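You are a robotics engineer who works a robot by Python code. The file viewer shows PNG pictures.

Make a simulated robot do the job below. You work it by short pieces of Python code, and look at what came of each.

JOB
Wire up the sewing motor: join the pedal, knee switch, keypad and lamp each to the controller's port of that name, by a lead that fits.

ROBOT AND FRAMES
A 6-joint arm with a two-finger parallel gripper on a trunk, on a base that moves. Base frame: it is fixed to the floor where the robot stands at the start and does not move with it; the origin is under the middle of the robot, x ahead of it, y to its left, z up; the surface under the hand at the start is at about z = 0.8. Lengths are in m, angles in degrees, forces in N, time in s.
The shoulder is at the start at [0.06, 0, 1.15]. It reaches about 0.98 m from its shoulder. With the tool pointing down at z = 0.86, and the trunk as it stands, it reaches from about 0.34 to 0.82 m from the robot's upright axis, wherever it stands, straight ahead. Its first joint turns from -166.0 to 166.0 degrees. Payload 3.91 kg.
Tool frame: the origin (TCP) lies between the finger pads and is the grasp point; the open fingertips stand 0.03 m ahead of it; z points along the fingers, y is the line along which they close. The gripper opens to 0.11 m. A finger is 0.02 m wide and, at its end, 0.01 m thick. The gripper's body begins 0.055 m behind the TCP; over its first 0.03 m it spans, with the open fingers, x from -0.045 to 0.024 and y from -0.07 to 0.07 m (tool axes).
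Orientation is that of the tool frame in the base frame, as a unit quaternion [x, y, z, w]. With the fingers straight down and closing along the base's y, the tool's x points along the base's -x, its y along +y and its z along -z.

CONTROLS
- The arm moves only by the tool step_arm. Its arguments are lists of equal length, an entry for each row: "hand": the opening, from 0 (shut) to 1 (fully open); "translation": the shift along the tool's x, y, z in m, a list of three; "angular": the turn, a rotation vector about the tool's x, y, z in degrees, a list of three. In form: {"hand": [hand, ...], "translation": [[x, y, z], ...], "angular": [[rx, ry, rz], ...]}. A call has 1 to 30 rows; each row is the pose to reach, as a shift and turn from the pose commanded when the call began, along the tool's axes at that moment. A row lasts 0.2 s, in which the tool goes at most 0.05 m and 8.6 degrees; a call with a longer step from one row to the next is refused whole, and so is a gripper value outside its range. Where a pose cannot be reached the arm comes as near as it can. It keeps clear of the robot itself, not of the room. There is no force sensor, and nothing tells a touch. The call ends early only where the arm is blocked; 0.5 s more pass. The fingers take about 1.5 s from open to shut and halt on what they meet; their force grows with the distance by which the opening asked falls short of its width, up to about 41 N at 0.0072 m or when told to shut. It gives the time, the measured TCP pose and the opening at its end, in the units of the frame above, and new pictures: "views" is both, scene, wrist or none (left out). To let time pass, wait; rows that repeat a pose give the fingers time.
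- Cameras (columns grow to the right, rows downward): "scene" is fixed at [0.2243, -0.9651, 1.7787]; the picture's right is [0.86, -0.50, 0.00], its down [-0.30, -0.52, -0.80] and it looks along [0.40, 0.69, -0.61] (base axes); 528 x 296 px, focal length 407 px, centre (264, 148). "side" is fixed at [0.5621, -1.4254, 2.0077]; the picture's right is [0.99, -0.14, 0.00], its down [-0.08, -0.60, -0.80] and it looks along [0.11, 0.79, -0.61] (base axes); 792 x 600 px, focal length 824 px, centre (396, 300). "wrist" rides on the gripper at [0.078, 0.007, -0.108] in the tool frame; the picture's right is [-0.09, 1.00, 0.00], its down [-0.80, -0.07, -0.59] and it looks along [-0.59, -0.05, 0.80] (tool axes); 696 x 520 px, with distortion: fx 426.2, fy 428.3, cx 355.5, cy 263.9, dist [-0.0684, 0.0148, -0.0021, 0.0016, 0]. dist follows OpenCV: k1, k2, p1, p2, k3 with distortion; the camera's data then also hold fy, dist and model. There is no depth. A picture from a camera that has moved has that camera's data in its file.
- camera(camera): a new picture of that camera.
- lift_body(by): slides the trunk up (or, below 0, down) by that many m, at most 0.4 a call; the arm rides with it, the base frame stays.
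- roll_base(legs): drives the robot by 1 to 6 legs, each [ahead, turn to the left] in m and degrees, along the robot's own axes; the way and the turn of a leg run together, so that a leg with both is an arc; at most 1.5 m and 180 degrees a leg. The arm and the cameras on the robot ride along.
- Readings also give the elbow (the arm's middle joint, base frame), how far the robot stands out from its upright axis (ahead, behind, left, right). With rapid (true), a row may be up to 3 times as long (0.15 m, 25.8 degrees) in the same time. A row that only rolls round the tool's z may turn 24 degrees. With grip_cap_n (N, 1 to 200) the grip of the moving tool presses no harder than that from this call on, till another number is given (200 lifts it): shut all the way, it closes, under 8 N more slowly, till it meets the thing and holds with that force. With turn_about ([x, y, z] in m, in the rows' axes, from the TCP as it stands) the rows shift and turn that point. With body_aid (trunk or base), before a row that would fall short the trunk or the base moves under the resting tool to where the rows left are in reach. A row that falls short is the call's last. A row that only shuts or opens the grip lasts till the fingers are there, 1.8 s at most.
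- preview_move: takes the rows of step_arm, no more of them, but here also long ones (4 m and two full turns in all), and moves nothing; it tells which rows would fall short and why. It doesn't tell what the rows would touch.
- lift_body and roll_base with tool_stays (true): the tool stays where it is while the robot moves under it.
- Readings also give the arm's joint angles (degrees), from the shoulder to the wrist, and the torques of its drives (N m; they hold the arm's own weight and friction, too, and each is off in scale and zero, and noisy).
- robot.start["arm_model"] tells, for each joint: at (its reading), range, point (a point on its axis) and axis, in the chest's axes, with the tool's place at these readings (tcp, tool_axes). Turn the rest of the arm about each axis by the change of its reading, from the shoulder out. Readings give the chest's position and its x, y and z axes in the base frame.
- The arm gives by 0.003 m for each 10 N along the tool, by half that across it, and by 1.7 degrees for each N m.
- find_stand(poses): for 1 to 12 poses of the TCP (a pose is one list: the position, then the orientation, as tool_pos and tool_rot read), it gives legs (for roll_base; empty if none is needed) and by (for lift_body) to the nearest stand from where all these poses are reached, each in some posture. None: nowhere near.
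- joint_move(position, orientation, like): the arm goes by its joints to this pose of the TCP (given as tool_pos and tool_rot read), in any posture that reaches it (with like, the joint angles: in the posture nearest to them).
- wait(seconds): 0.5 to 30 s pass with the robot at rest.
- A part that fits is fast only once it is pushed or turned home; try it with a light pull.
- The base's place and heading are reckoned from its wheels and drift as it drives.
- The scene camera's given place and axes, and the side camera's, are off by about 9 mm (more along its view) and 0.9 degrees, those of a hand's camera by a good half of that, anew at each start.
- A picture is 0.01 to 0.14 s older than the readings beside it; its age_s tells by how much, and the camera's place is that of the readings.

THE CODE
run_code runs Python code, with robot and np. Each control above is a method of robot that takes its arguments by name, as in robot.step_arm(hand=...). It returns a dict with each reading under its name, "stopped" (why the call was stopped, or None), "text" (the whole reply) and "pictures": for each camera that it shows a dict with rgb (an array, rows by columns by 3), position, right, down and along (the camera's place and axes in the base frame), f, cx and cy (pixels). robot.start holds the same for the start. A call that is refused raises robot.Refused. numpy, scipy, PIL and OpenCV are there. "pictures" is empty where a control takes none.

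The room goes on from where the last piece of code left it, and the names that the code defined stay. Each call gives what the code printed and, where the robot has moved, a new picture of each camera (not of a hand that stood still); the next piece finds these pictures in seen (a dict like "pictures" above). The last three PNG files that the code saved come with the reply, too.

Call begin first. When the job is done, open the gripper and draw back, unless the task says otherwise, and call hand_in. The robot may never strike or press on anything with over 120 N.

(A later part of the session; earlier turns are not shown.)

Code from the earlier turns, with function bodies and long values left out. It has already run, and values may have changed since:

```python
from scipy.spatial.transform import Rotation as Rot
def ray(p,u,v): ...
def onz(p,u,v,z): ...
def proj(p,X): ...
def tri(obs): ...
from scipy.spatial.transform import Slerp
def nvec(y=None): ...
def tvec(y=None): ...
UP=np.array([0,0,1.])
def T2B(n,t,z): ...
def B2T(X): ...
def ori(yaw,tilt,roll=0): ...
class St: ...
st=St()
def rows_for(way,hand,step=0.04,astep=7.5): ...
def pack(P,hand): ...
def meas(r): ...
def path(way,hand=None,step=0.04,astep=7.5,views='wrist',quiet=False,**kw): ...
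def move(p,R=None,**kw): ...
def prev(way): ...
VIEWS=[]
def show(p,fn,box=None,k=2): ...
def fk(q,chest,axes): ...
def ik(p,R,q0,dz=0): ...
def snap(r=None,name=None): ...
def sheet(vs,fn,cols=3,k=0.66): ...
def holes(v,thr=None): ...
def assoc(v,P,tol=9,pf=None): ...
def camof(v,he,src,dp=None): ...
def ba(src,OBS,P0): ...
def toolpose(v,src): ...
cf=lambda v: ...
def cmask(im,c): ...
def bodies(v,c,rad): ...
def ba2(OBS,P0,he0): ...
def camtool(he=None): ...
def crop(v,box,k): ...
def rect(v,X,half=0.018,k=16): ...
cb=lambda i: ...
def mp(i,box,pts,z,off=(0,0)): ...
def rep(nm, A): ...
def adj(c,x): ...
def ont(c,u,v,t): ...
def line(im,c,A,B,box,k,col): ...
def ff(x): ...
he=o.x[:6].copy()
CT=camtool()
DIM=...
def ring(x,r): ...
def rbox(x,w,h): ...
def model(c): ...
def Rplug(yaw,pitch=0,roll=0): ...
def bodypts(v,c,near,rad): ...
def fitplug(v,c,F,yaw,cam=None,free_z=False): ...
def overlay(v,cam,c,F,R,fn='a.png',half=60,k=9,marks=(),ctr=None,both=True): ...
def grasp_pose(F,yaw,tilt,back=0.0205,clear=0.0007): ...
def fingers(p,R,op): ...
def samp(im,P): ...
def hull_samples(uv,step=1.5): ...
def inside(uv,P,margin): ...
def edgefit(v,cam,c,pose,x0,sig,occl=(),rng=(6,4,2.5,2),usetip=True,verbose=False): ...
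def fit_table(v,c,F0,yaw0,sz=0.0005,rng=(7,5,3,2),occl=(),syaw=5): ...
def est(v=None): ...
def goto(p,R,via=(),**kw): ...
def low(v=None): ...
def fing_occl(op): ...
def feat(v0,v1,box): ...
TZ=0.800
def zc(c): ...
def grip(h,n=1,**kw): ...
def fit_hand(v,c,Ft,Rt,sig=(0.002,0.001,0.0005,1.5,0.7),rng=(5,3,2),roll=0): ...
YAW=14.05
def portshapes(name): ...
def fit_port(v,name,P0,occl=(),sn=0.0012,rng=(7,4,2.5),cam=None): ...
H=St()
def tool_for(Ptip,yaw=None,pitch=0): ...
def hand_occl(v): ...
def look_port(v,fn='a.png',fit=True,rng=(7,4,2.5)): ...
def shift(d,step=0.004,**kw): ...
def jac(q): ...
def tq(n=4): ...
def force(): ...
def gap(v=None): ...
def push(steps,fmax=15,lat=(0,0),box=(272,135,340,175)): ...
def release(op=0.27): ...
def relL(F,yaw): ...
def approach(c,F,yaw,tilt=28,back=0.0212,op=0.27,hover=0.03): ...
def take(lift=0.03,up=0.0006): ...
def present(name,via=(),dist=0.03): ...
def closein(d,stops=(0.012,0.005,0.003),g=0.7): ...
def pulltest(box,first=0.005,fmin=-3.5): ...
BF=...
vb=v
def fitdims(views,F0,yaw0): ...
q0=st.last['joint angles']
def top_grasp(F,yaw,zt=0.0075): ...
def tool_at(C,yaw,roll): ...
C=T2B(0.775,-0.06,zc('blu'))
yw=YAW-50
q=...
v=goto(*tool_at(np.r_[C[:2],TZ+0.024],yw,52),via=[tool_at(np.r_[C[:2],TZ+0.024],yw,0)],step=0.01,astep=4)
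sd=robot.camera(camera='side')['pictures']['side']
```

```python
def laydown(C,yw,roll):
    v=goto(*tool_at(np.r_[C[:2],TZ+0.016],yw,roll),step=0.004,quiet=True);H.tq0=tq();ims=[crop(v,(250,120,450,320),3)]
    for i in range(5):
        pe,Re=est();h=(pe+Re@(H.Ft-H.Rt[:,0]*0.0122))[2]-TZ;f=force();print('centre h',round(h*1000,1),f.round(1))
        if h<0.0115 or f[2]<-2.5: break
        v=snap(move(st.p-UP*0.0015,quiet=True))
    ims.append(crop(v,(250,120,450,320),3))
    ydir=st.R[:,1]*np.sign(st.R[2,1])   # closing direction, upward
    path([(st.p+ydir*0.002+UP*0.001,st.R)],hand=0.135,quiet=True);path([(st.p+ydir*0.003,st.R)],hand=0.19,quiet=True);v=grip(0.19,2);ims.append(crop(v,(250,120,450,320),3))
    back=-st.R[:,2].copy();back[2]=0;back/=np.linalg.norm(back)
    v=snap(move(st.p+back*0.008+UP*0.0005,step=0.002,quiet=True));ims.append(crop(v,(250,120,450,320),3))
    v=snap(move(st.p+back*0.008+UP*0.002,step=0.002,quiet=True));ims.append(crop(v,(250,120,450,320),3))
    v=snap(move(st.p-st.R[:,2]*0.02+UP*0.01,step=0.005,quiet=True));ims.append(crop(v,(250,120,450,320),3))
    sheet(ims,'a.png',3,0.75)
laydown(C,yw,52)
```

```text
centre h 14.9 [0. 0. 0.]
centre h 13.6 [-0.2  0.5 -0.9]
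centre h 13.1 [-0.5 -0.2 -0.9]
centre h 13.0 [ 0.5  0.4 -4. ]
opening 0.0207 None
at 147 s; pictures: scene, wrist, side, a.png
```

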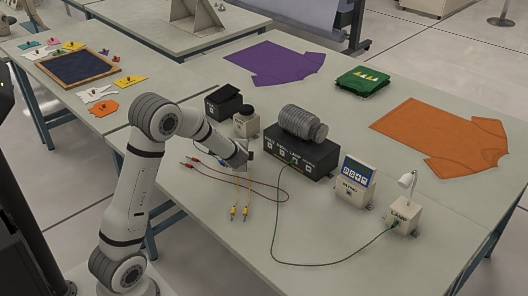

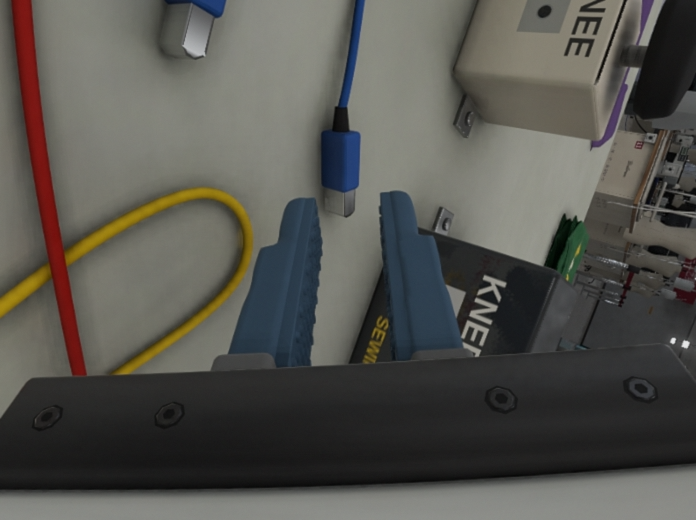

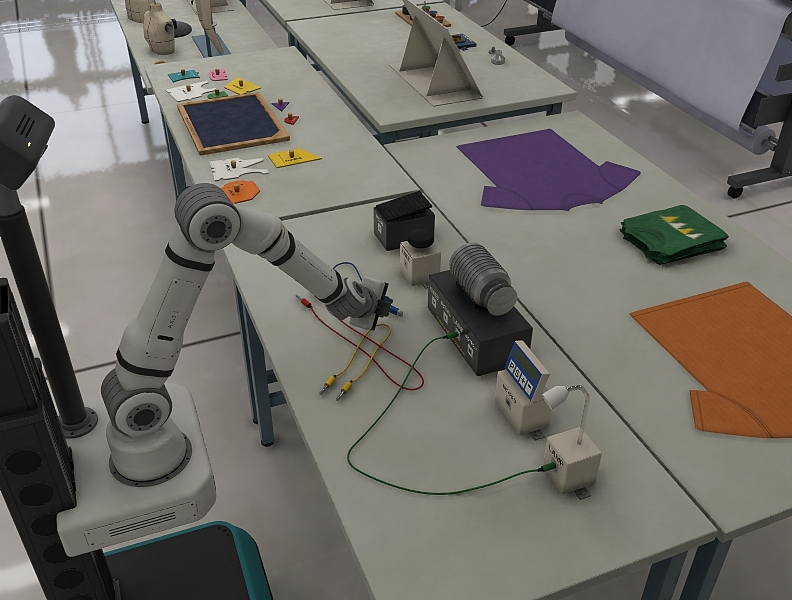

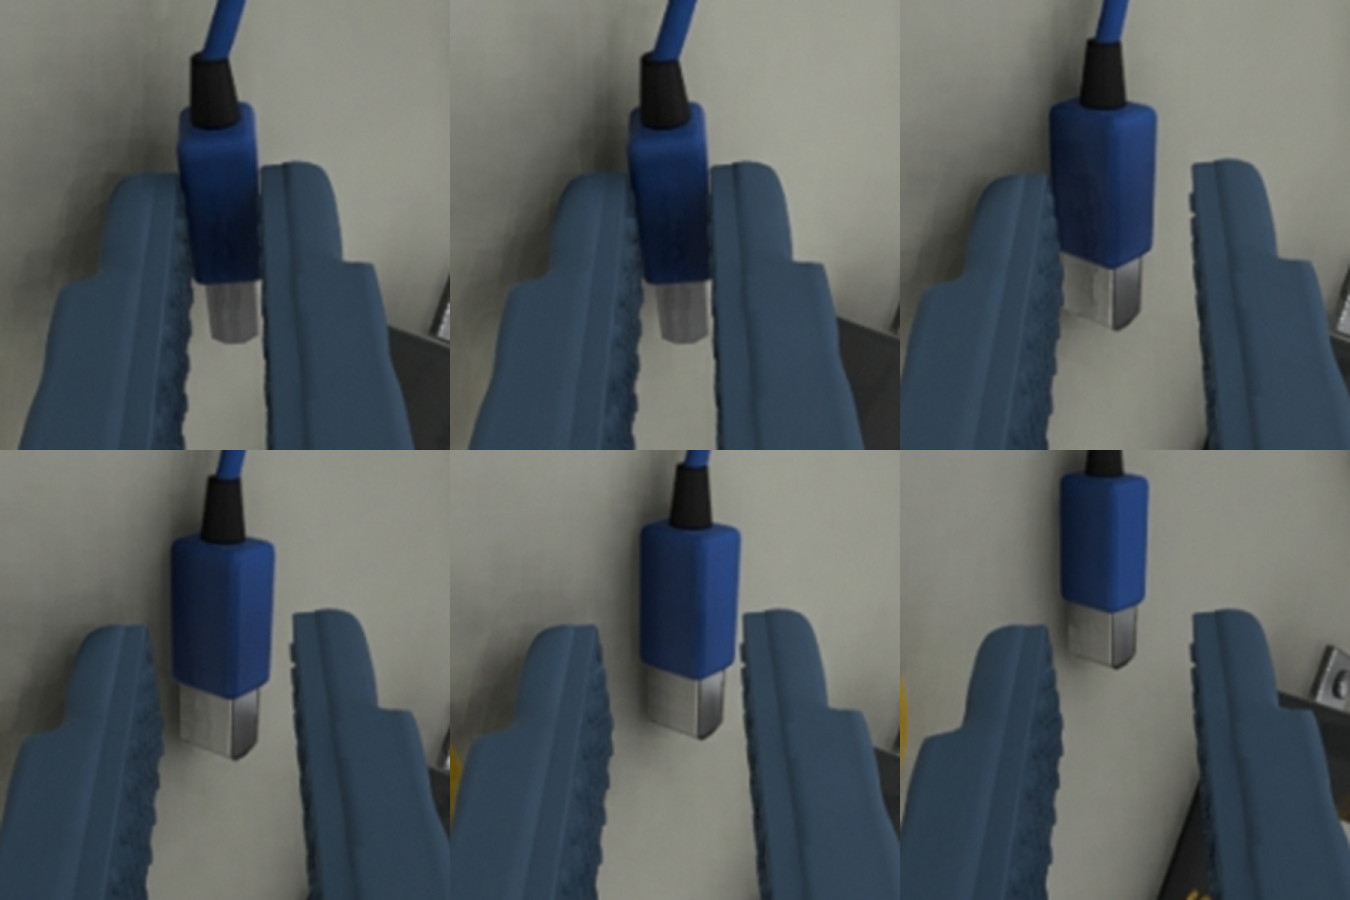

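```python
r=path([(T2B(0.765,-0.06,0.885),st.R),(T2B(0.765,-0.05,0.875),ori(yw,0))],hand=0.3,step=0.01,astep=4);v=snap(r)
def guess(v,c,yaw,near=None,rad=5):
    cam=camof(v,he,'avg');bs=bodies(v,c[:3],rad);X=[onz(cam,b[0],b[1],zc(c)) for b in bs if b[2]>250]
    X=min(X,key=lambda x:np.linalg.norm(x[:2]-near[:2]));return X+nvec(yaw)*0.0122
F0=guess(v,'blu',yw,C)
F,yaw=fit_table(v,'blu',F0,yw,sz=0.00005,syaw=10)
_=overlay(v,camof(v,he,'avg'),'blu',F,Rplug(yaw),k=6)
```

```text
at [ 0.7638 -0.0496  0.8763] err mm [-1.1593  0.3501  1.3   ] deg [-0.32 -0.26 -0.05] open 0.0329 q [-19.8, 37.7, 0.0, 75.9, -0.4, 66.4, 68.9]
fit: d mm [-2.8557  0.0226  0.0013] yaw rel -60.1 med res 0.24 n 114 F [ 0.7878 -0.0698  0.8074]
at 151 s; pictures: scene, wrist, side, a.png
```

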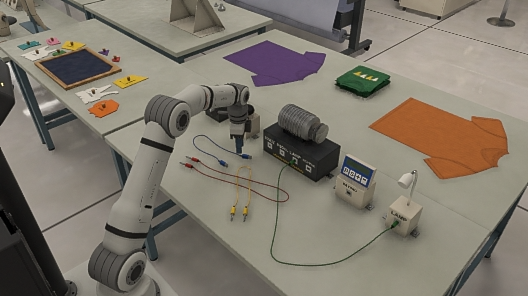

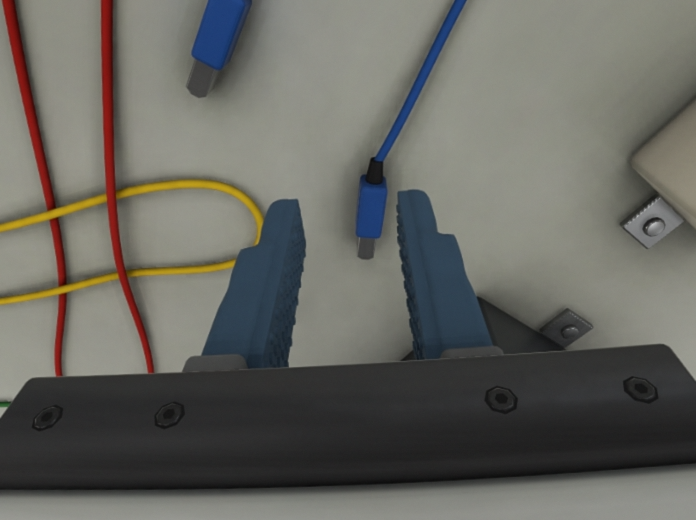

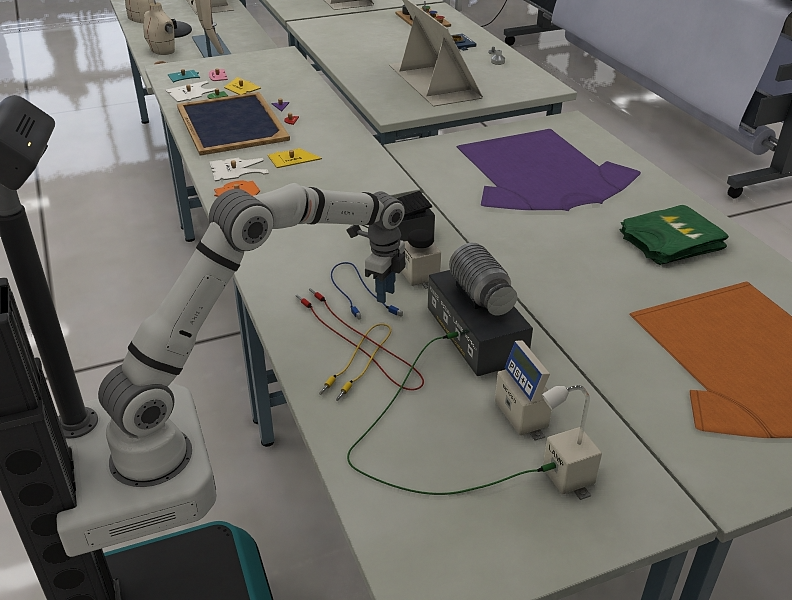

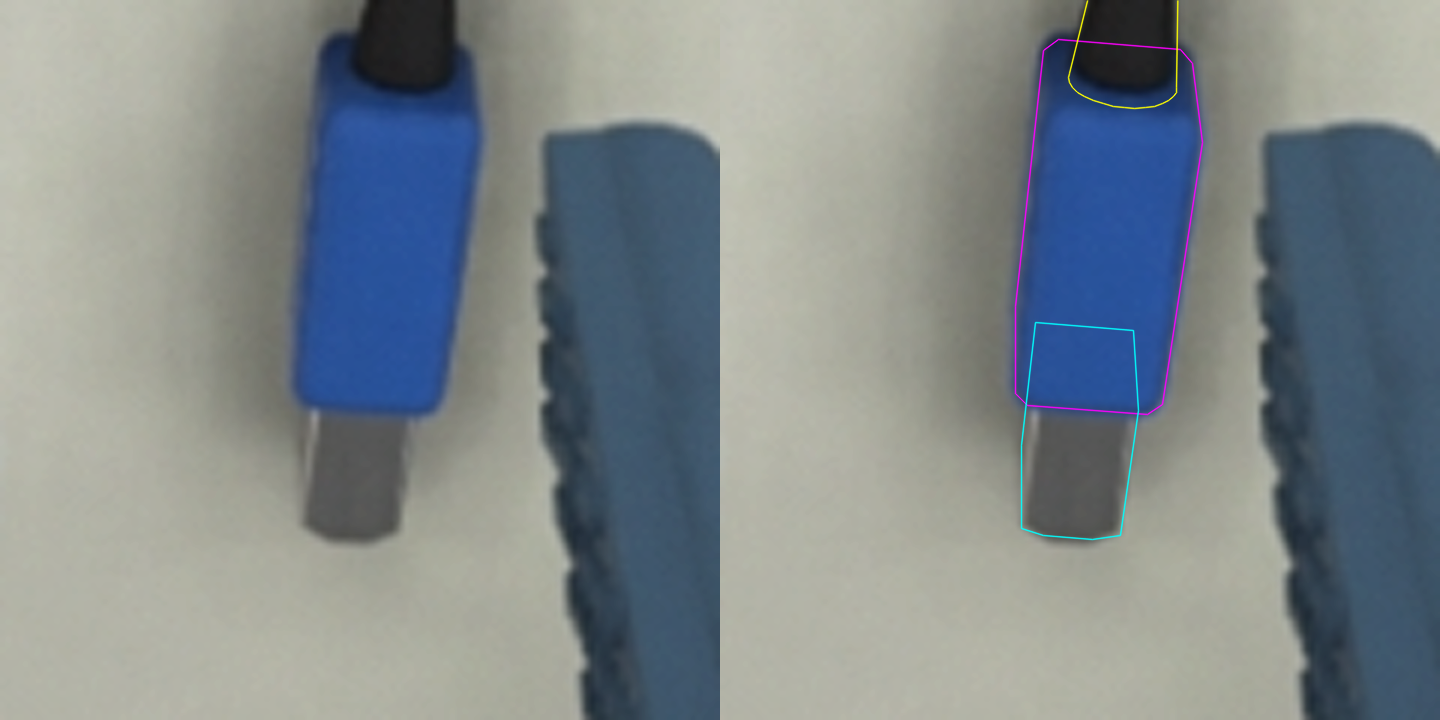

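```python
def tipover(F,yaw,side,z0=0.0100):
    """side=+1: the left pad pushes the plug over to its right"""
    op=st.last['opening'];R=ori(yaw,0);l=tvec(yaw)*side
    base=lambda F,yaw:np.r_[(F-nvec(yaw)*0.011+tvec(yaw)*side*(0.00565-op/2))[:2],TZ+0.03]
    v=goto(base(F,yaw)+l*0.004+UP*z0,R,via=[(base(F,yaw)+l*0.004+UP*0.025,R)],step=0.006,quiet=True)
    F,yaw=fit_table(v,'blu',F,yaw,sz=0.00005,occl=fing_occl(op));pe,Re=est();off=pe-st.p;b=base(F,yaw)-off
    print('gap',(pe-base(F,yaw))@l*1000,'tip h',(pe[2]-0.03-TZ)*1000)
    ims=[crop(v,(270,130,450,310),2.5)]
    for seg in [[(-0.001,z0-0.0005),(0.001,z0+0.001),(0.003,z0+0.0025)],[(0.0055,z0+0.0038),(0.008,z0+0.0046)],[(0.0105,z0+0.005),(0.013,z0+0.005)],[(0.015,z0+0.0045),(0.017,z0+0.004)]]:
        r=path([(b-l*s_+UP*z,st.R) for s_,z in seg],step=0.002,quiet=True);v=snap(r);ims.append(crop(v,(270,130,450,310),2.5))
    v=snap(move(st.p+UP*0.02,step=0.005,quiet=True));ims.append(crop(v,(270,110,450,290),2.5))
    sheet(ims,'a.png',3,1);return v
v=tipover(F,yaw,+1)
```

```text
fit: d mm [ 0.6039 -1.2141  0.0103] yaw rel -59.9 med res 0.45 n 155 F [ 0.7884 -0.071   0.8074]
gap 2.7703584409507354 tip h 10.172387850551301
at 159 s; pictures: scene, wrist, side, a.png
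```

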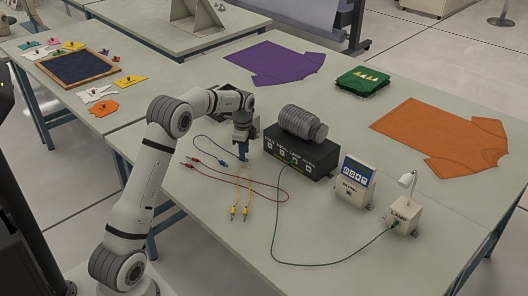

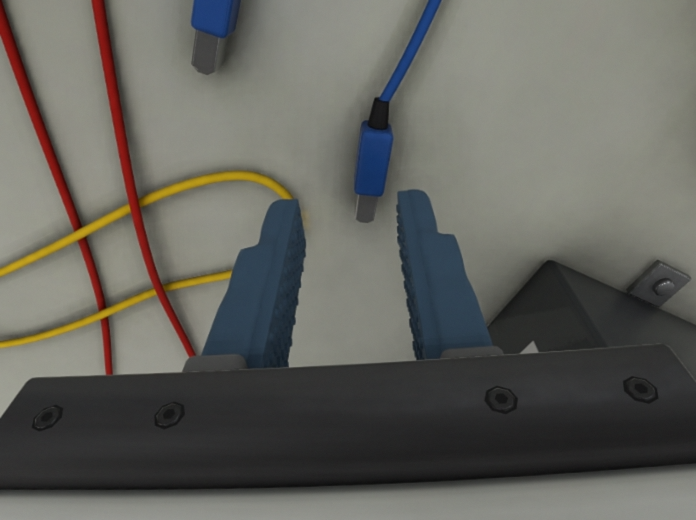

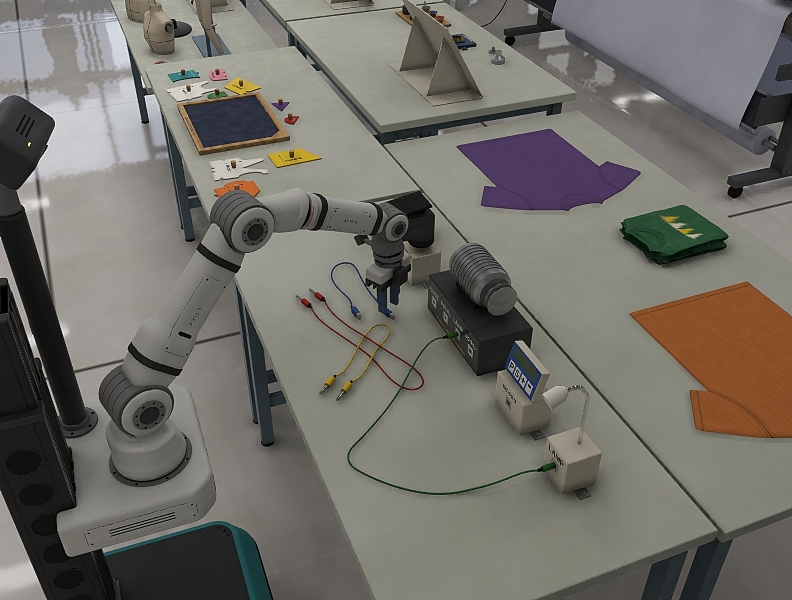

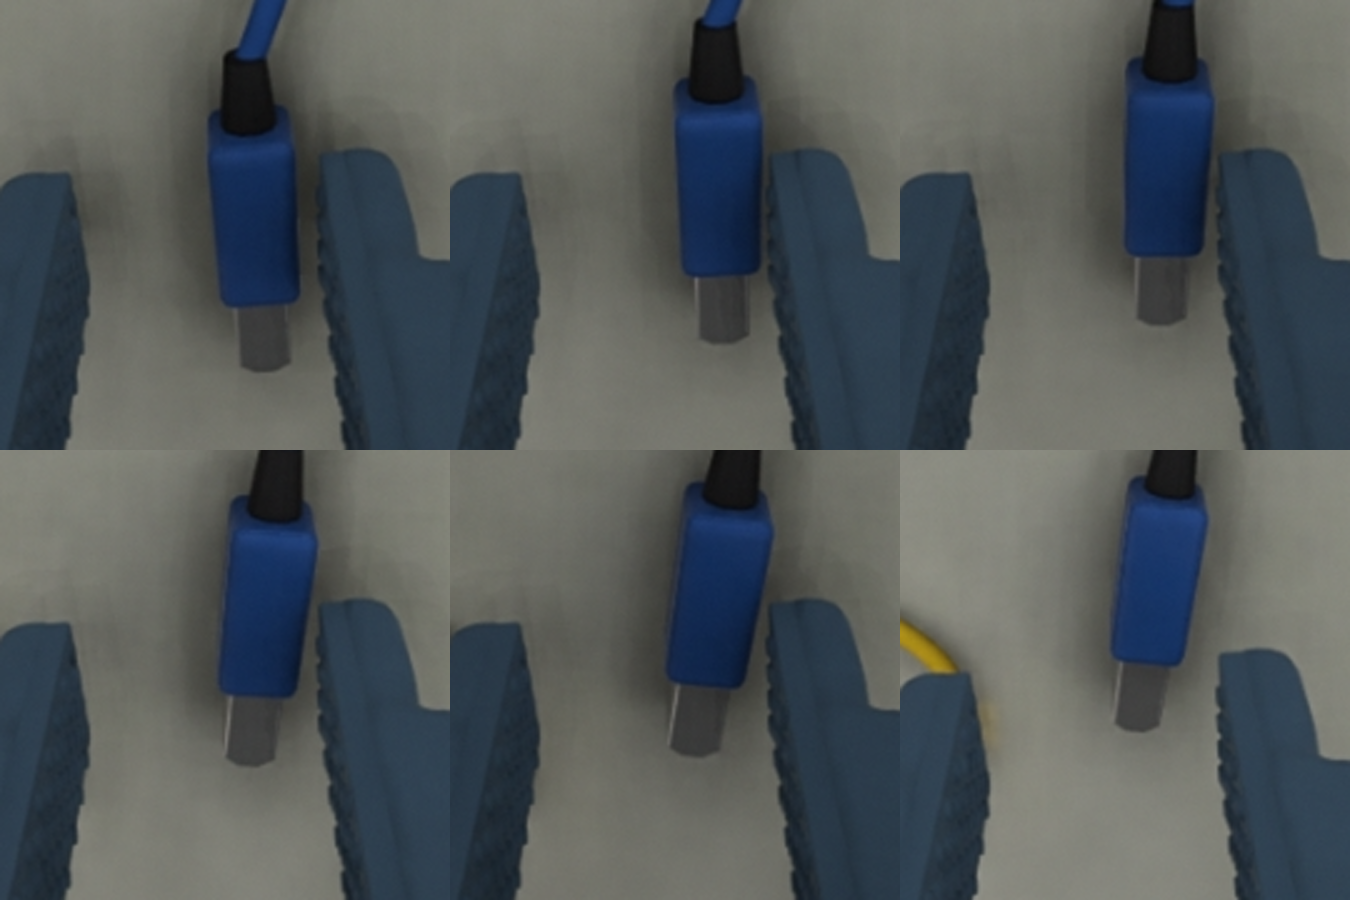

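```python
yw=YAW-72
F0=guess(v,'blu',yw,C)
F,yaw=fit_table(v,'blu',F0,yw,sz=0.00005,syaw=10)
top_grasp(F,yaw,zt=0.0118)
```

```text
fit: d mm [-0.5746  0.8188 -0.0005] yaw rel -71.9 med res 0.37 n 136 F [ 0.7687 -0.073   0.8073]
fit: d mm [-0.9333 -0.6607  0.0037] yaw rel -71.2 med res 0.27 n 136 F [ 0.7677 -0.0736  0.8074]
fit: d mm [-0.6268  0.9048 -0.0011] yaw rel -71.7 med res 0.28 n 150 F [ 0.7671 -0.0727  0.8074]
tip height 9.400000715933054
[-11.9555   0.0135  32.0251]
opening 0.011 None
opening 0.011 None
in hand: d mm [-0.1806  0.3595  0.1091] yaw,pitch [1. 2.] res 0.2 n 57
at 164 s; pictures: scene, wrist, side, a.png, b.png
```

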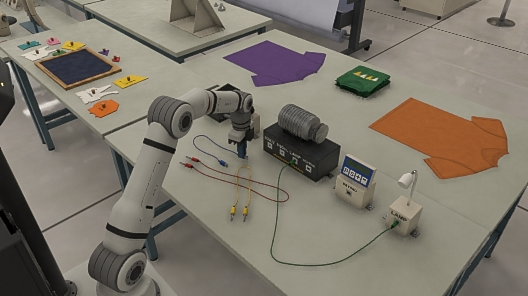

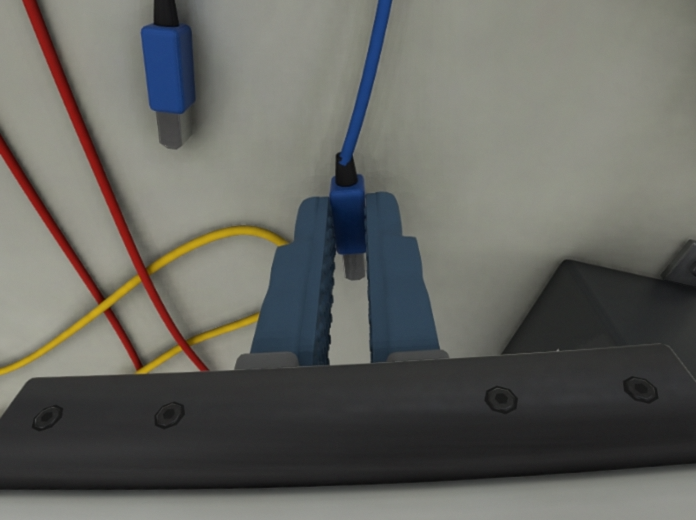

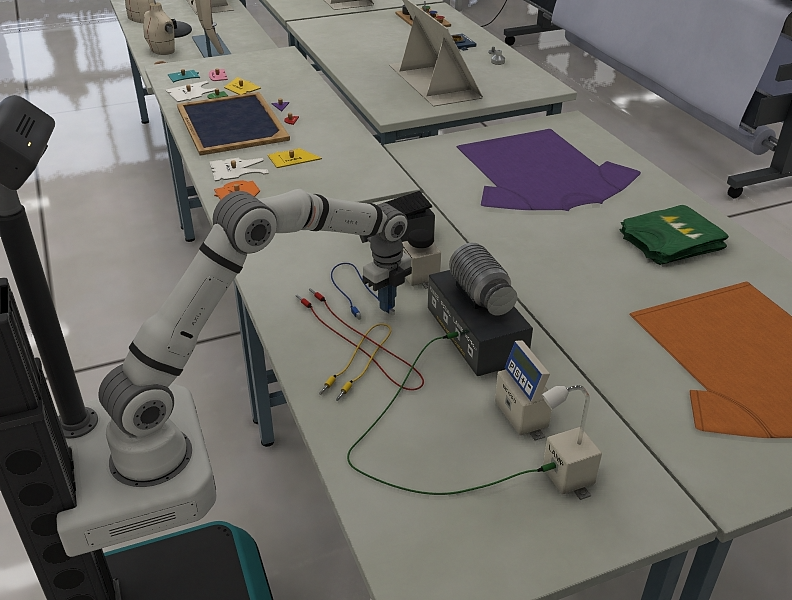

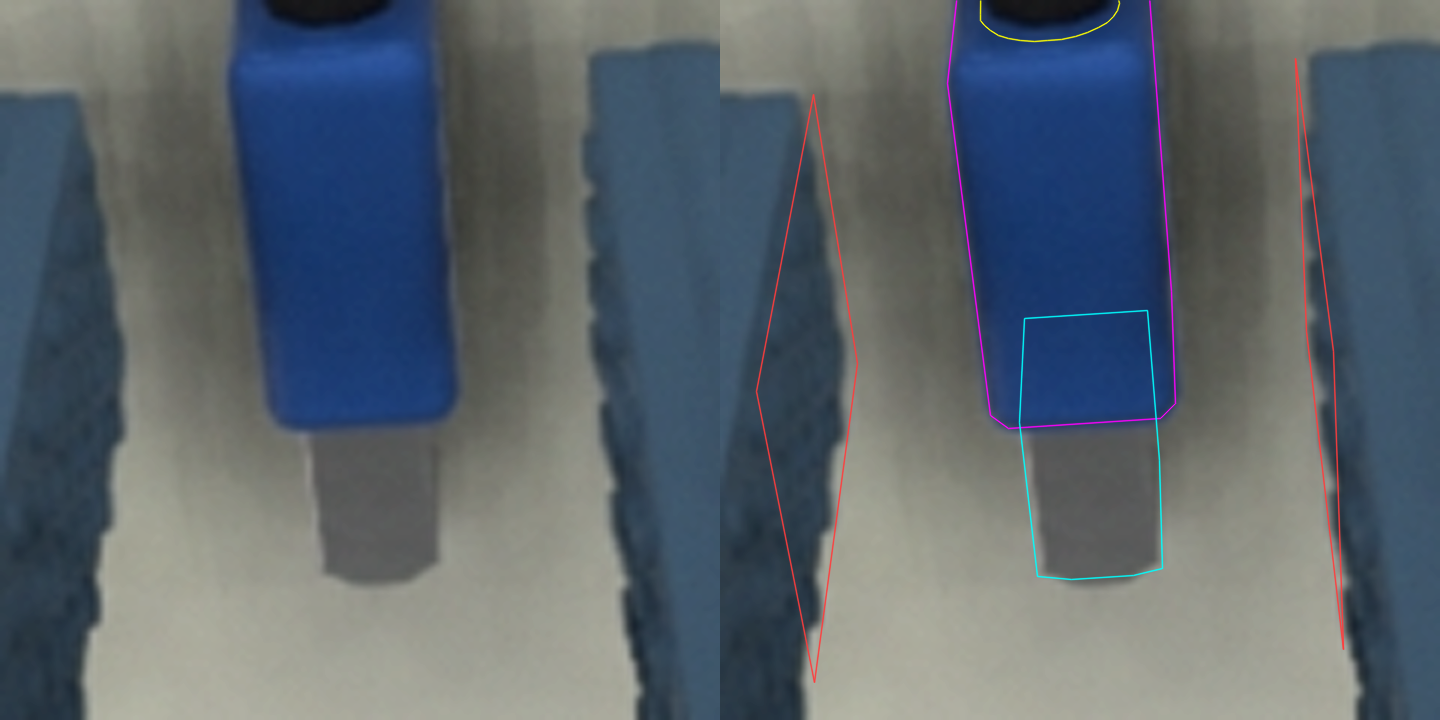

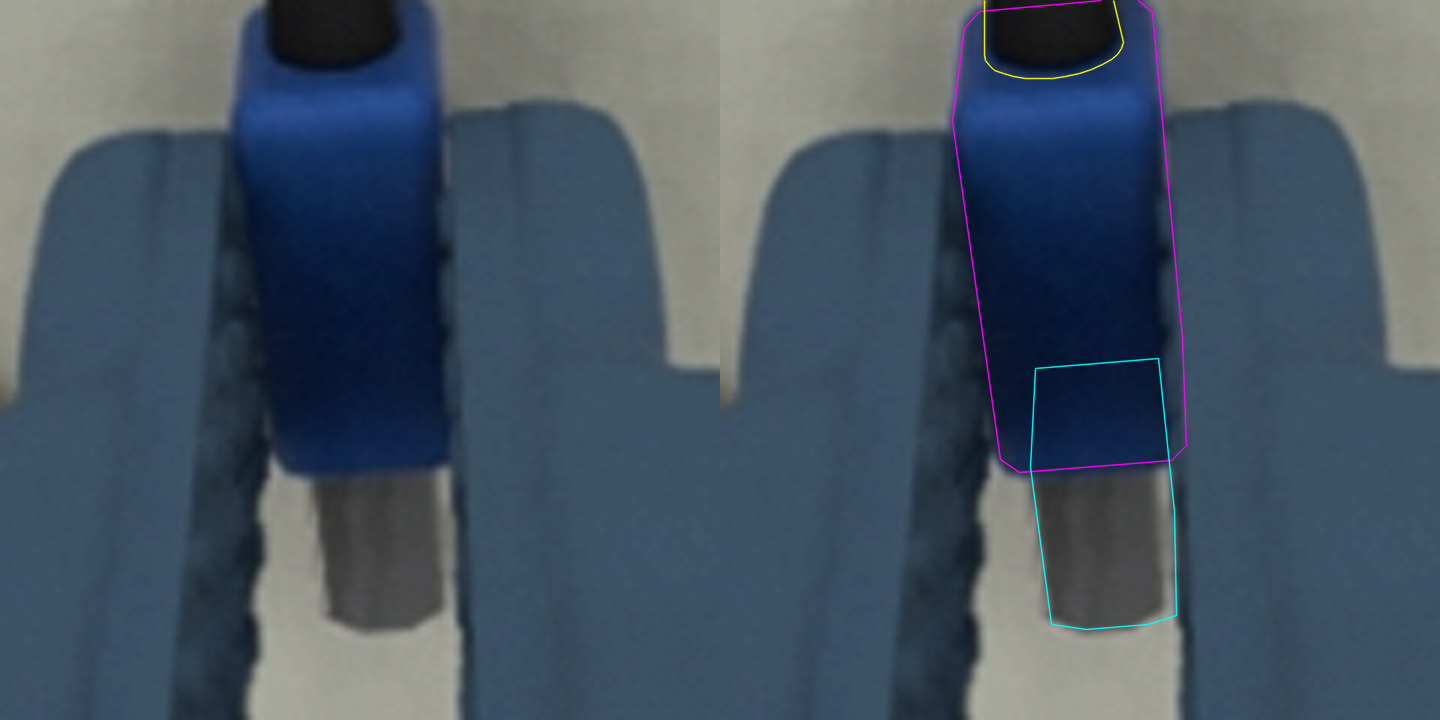

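```python
def touchdown(first,n=8,ds=0.0008,thr=-2.2):
    v=snap(move(st.p-UP*first,step=0.004,quiet=True));H.tq0=tq()
    for i in range(n):
        v=snap(move(st.p-UP*ds,quiet=True));f=force();pe,Re=est();print('centre h',round(((pe+Re@(H.Ft-H.Rt[:,0]*0.0122))[2]-TZ)*1000,1),f.round(1))
        if f[2]<thr: break
    return v
H.Ft=np.array([-0.012,0,0.0328]);H.Rt=ori(0,0).T@Rplug(0)
pe,Re=est();C=T2B(0.770,-0.058,0);yw=YAW-52
v=goto(*tool_at(np.r_[C[:2],zc('blu')+0.006],yw,0),step=0.008,astep=4,quiet=True)
v=touchdown(0.003)
move(st.p+UP*0.0008,quiet=True);va=grip(0.17,2);vb_=snap(move(st.p+UP*0.002,quiet=True));print(feat(va,vb_,(335,160,365,270)))
grip(0,grip_cap_n=15);v=grip(0,2);H.Ft[2]+=0.0018
H.Ft,H.Rt=fit_hand(v,'blu',H.Ft,H.Rt,sig=(0.003,0.0001,0.0001,0.02,0.02),rng=(8,4,2));print(H.Ft*1000)
v=goto(*tool_at(np.r_[C[:2],TZ+0.017],yw,46),via=[tool_at(np.r_[C[:2],TZ+0.02],yw,0),tool_at(np.r_[C[:2],TZ+0.02],yw,40)],step=0.01,astep=4)
v=touchdown(0.004)
show(v,'a.png',(250,120,450,320),5)
```

```text
centre h 9.9 [ 0.9  0.2 -0.1]
centre h 9.6 [ 1.5  0.4 -0.9]
centre h 9.2 [ 1.5  0.3 -0.8]
centre h 8.9 [ 1.4  0.4 -0.8]
centre h 7.2 [ 0.3 -0.  -0.4]
centre h 7.1 [ 1.6  0.2 -0.8]
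centre h 6.8 [ 1.5  0.3 -1. ]
centre h 6.5 [ 1.5  0.4 -3.4]
opening 0.0189 None
[ 0.021  -0.2885]
opening 0.0112 None
opening 0.0112 None
in hand: d mm [0.4825 0.0238 0.0128] yaw,pitch [0. 0.] res 0.55 n 57
[-12.4825   0.0238  34.5872]
at [ 0.7518 -0.0734  0.8396] err mm [ 0.445  -0.7087  0.2159] deg [-0.13 -0.25 -0.02] open 0.0112 q [-11.6, 26.2, 0.0, 114.2, 98.3, 19.7, -28.8]
centre h 11.4 [0.5 0.3 0.9]
centre h 11.3 [-1.1 -0.5  0.9]
centre h 10.5 [ 0.8  0.3 -0.6]
centre h 10.5 [ 1.3  0.7 -1.2]
centre h 8.5 [-1.5 -0.6  0.1]
centre h 8.4 [ 3.4  2.3 -4.1]
at 179 s; pictures: scene, wrist, side, a.png
```

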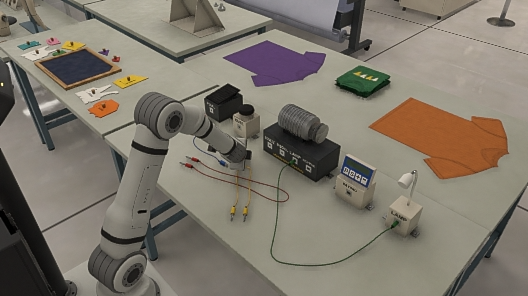

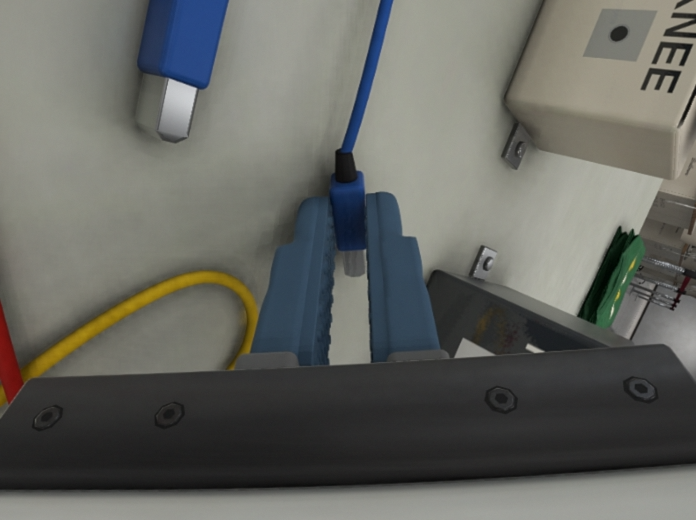

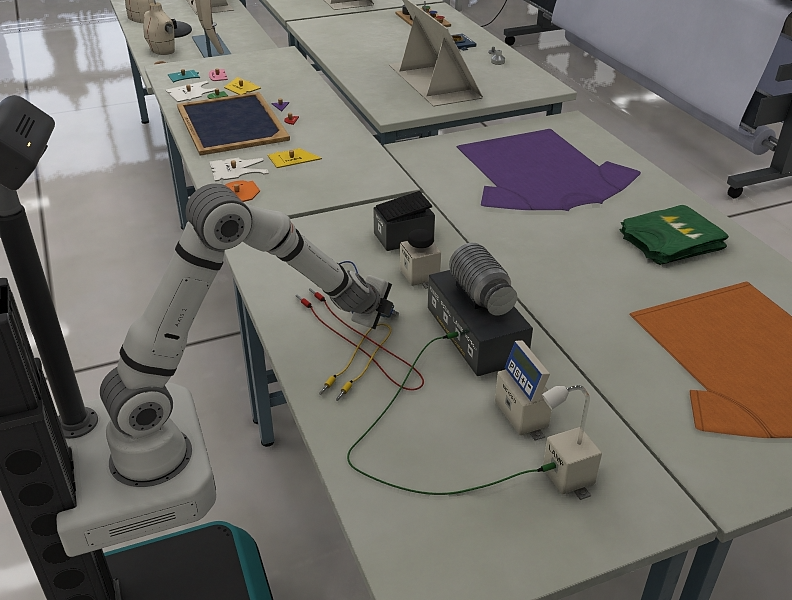

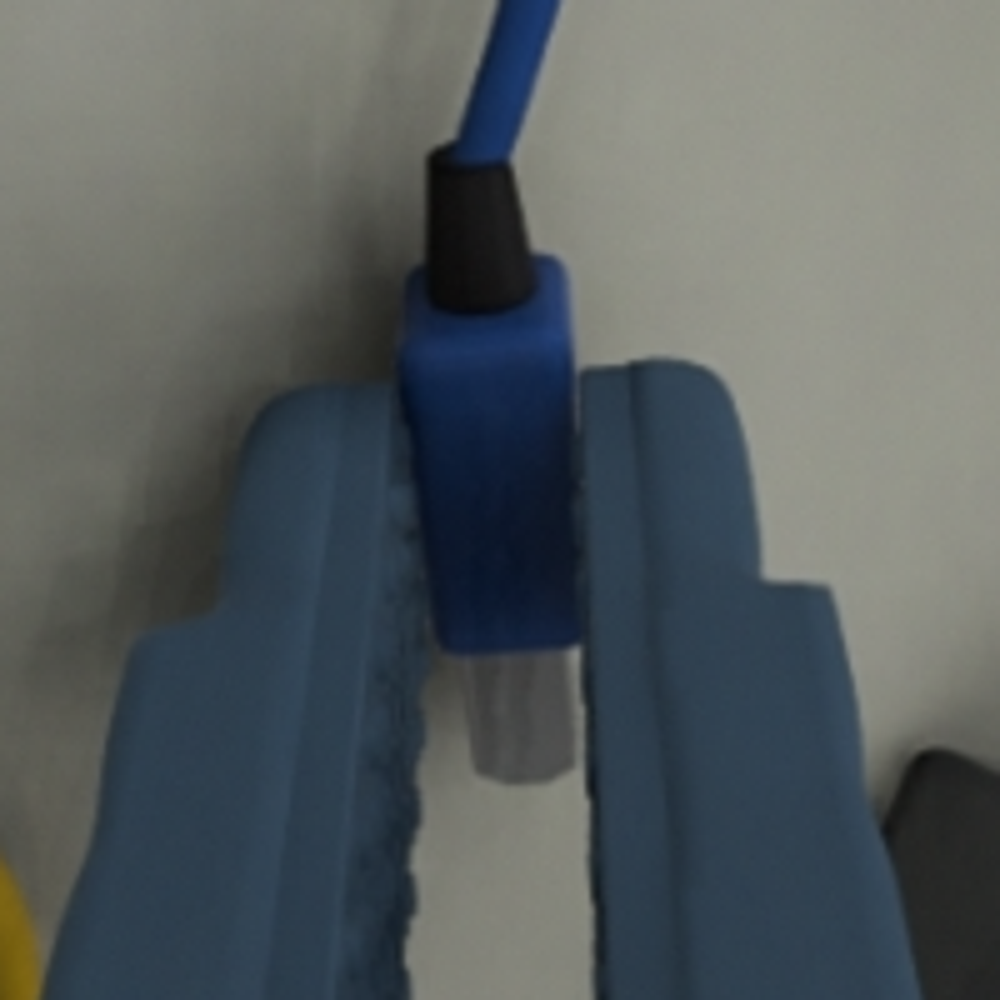

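```python
def fork():
    ims=[crop(VIEWS[-1],(270,130,450,310),2.5)]
    ydir=st.R[:,1]*np.sign(st.R[2,1]);back=-st.R[:,2].copy();back[2]=0;back/=np.linalg.norm(back)
    v=snap(path([(st.p+ydir*0.0012,st.R)],hand=0.132,quiet=True));v=grip(0.132,1);ims.append(crop(v,(270,130,450,310),2.5));print(force())
    for s_ in(0.003,0.003,0.005):
        v=snap(move(st.p+back*s_,step=0.0015,quiet=True));ims.append(crop(v,(270,130,450,310),2.5));print(force())
    v=snap(move(st.p+back*0.01+UP*0.004,step=0.002,quiet=True));ims.append(crop(v,(270,130,450,310),2.5))
    sheet(ims,'a.png',3,1)
fork()
```

```text
opening 0.0141 None
[ 0.4473  0.5821 -1.3591]
[-0.9959 -0.5099 -0.2938]
[-2.693  -2.0677 -2.6394]
[-0.1688 -1.3331 -5.6158]
at 185 s; pictures: scene, wrist, side, a.png
```

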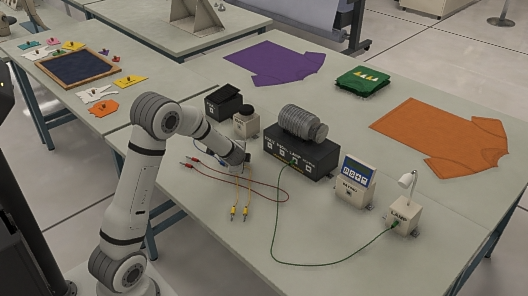

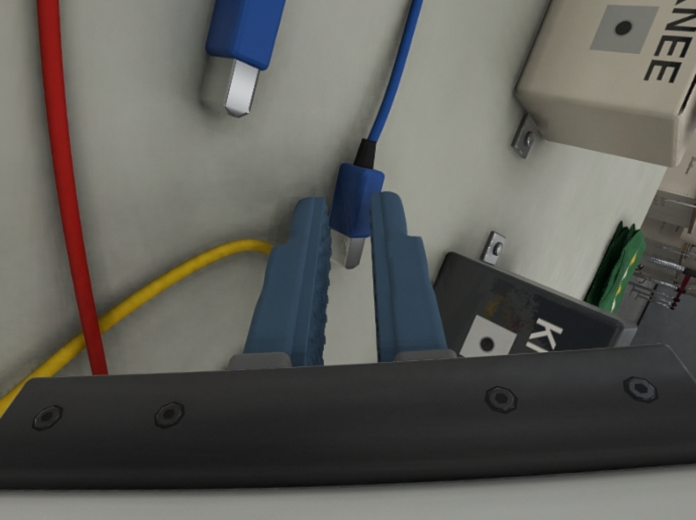

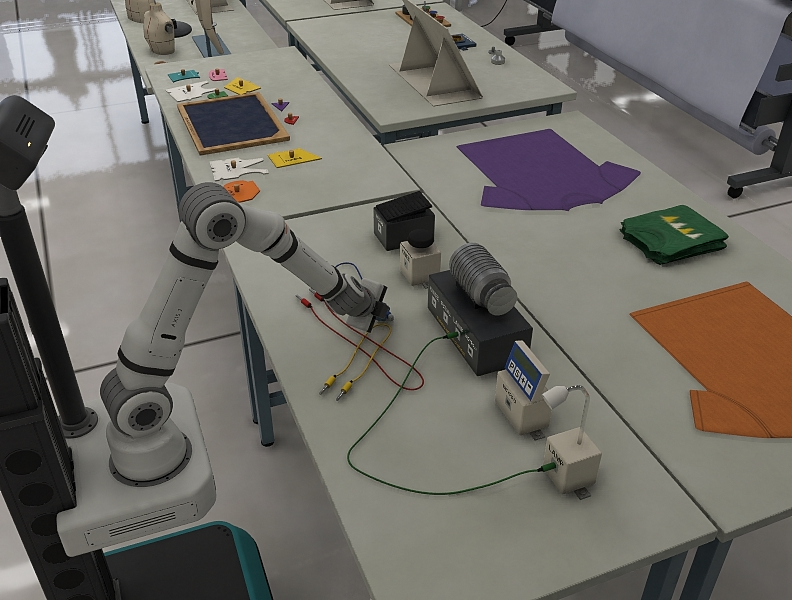

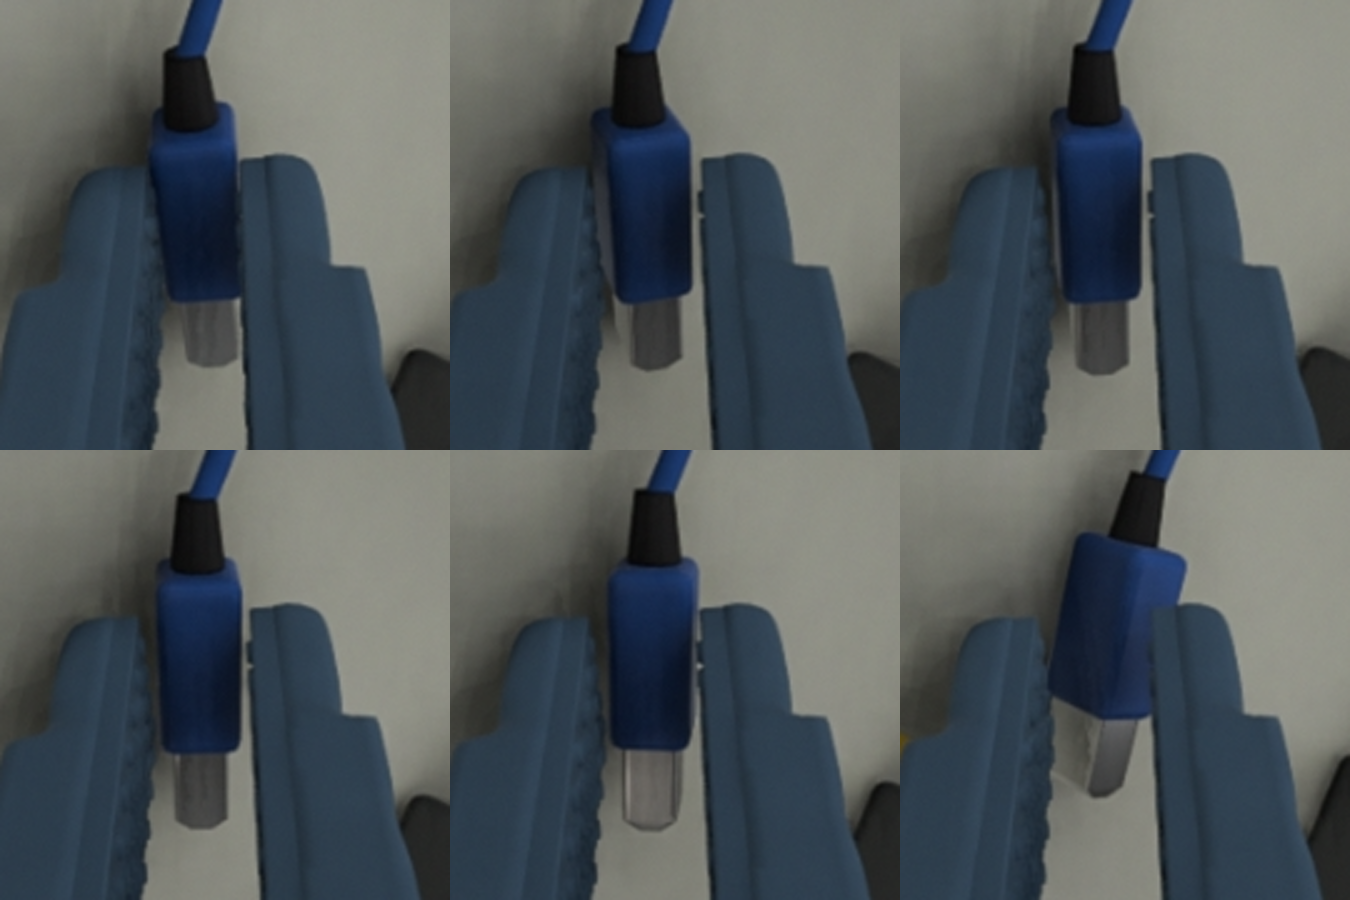

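```python
r=path([(st.p+UP*0.035,st.R),(T2B(0.755,-0.055,0.875),ori(yw,0))],hand=0.27,step=0.01,astep=4);v=snap(r)
yw2=YAW-68
F0=guess(v,'blu',yw2,T2B(0.76,-0.065,0.8))
F,yaw=fit_table(v,'blu',F0,yw2,sz=0.00005,syaw=12)
_=overlay(v,camof(v,he,'avg'),'blu',F,Rplug(yaw),k=6)
# clearance and posture of the nose-down pose
def hull_pts(op):
    P_=[[x,y,z] for x in(-0.024,0.024) for y in(-0.07,0.07) for z in(-0.055,-0.10)]+[[-0.045,y,z] for y in(-0.02,0.02) for z in(-0.055,-0.1)]
    P_+=[[0.078+a,b,-0.108+c] for a in(-0.02,0.025) for b in(-0.015,0.03) for c in(-0.03,0.02)]
    Fi=[[x,sg*(op/2+w),z] for x in(-0.01,0.01) for sg in(-1,1) for w,z in((0.012,0.03),(0.017,0.01))]
    return np.array(P_),np.array(Fi)
pg,Rg=grasp_pose(F,yaw,45,0.0235,0.001);Ft=Rg.T@(F-pg);Rt=Rg.T@Rplug(yaw)
for hd,roll in[(-20,-95),(-10,95),(-30,-95)]:
    R=Rplug(YAW+hd,-50,roll)@Rt.T;nose=T2B(0.795,-0.06,TZ+0.003);p=nose-R@(Ft+Rt[:,0]*0.014)
    B,Fi=hull_pts(0.011);B=B2T(p+B@R.T);Fi=B2T(p+Fi@R.T)
    q,c=ik(p,R,[-20,35,0,90,-50 if roll<0 else 50,60,60]);print(hd,roll,'body min z',B[:,2].min()-TZ,'max n',B[:,0].max(),'finger min z',Fi[:,2].min()-TZ,q.round(0),c,'wrist',B2T(p-R[:,2]*0.205))
    sl=Slerp([0,1],Rot.from_matrix([Rg,R]));q,c=ik(pg,Rg,st.last['joint angles'])
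    for a in np.linspace(0,1,6):
        Ra=sl(a).as_matrix();pa=T2B(0.78,-0.06,0.86)-Ra@Ft;q,c=ik(pa,Ra,q);B=B2T(pa+hull_pts(0.011)[0]@Ra.T);print('   ',q.round(0),round(B[:,2].min()-TZ,3),round(B[:,0].max(),3))
```

```text
at [ 0.7544 -0.0545  0.877 ] err mm [-0.6067  0.4769  2.    ] deg [-0.4  -0.1   0.14] open 0.0302 q [-19.7, 36.0, 0.0, 78.8, -0.3, 65.3, 70.6]
fit: d mm [-2.5153  0.7923  0.0049] yaw rel -74.7 med res 0.31 n 111 F [ 0.766  -0.0761  0.8074]
-20 -95 body min z 0.010577045414490227 max n 0.8238345005354333 finger min z 0.009657823509361951 [-37.  54.   0.  68. -54.  89.  -5.] 5.141364661043011e-19 wrist [0.7217 0.1427 0.9447]
    [-34.  47.   0.  67. -43.  85. 120.] 0.071 0.831
    [-35.  49.   0.  65. -43.  89.  93.] 0.064 0.828
    [-35.  50.   0.  64. -45.  92.  67.] 0.061 0.81
    [-36.  51.   0.  64. -48.  94.  42.] 0.056 0.8
    [-36.  51.   0.  66. -51.  93.  17.] 0.052 0.802
    [-37.  49.   0.  69. -54.  91.  -8.] 0.057 0.817
-10 95 body min z 0.010577045414490227 max n 0.7814292231023008 finger min z 0.009657823509361951 [ -8.  29.   0. 117. 119.  37. -14.] 5.971382494411431e-19 wrist [ 0.6309 -0.1997  0.9447]
    [-34.  47.   0.  67. -43.  85. 120.] 0.071 0.831
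    [-31.  37.   0.  79. -35.  66. 122.] 0.113 0.82
    [-26.  29.   0.  91. -25.  45. 120.] 0.115 0.807
    [-20.  23.   0. 102.  -4.  25. 104.] 0.108 0.795
    [-14.  21.   0. 111.  67.  17.  37.] 0.084 0.784
    [ -7.  23.   0. 117. 111.  35.  -5.] 0.057 0.775
-30 -95 body min z 0.010577045414490227 max n 0.8369310287167077 finger min z 0.009657823509361951 [-36.  60.   0.  56. -50.  99.  -5.] 3.2843668121448053e-16 wrist [0.758  0.1524 0.9447]
    [-34.  47.   0.  67. -43.  85. 120.] 0.071 0.831
    [-34.  49.   0.  63. -41.  90.  93.] 0.068 0.832
    [-34.  52.   0.  60. -42.  95.  67.] 0.066 0.818
    [-34.  54.   0.  57. -44.  99.  42.] 0.062 0.81
    [-35.  55.   0.  57. -47. 101.  17.] 0.056 0.813
    [-36.  55.   0.  58. -50. 101.  -7.] 0.057 0.83
at 188 s; pictures: scene, wrist, side, a.png
```

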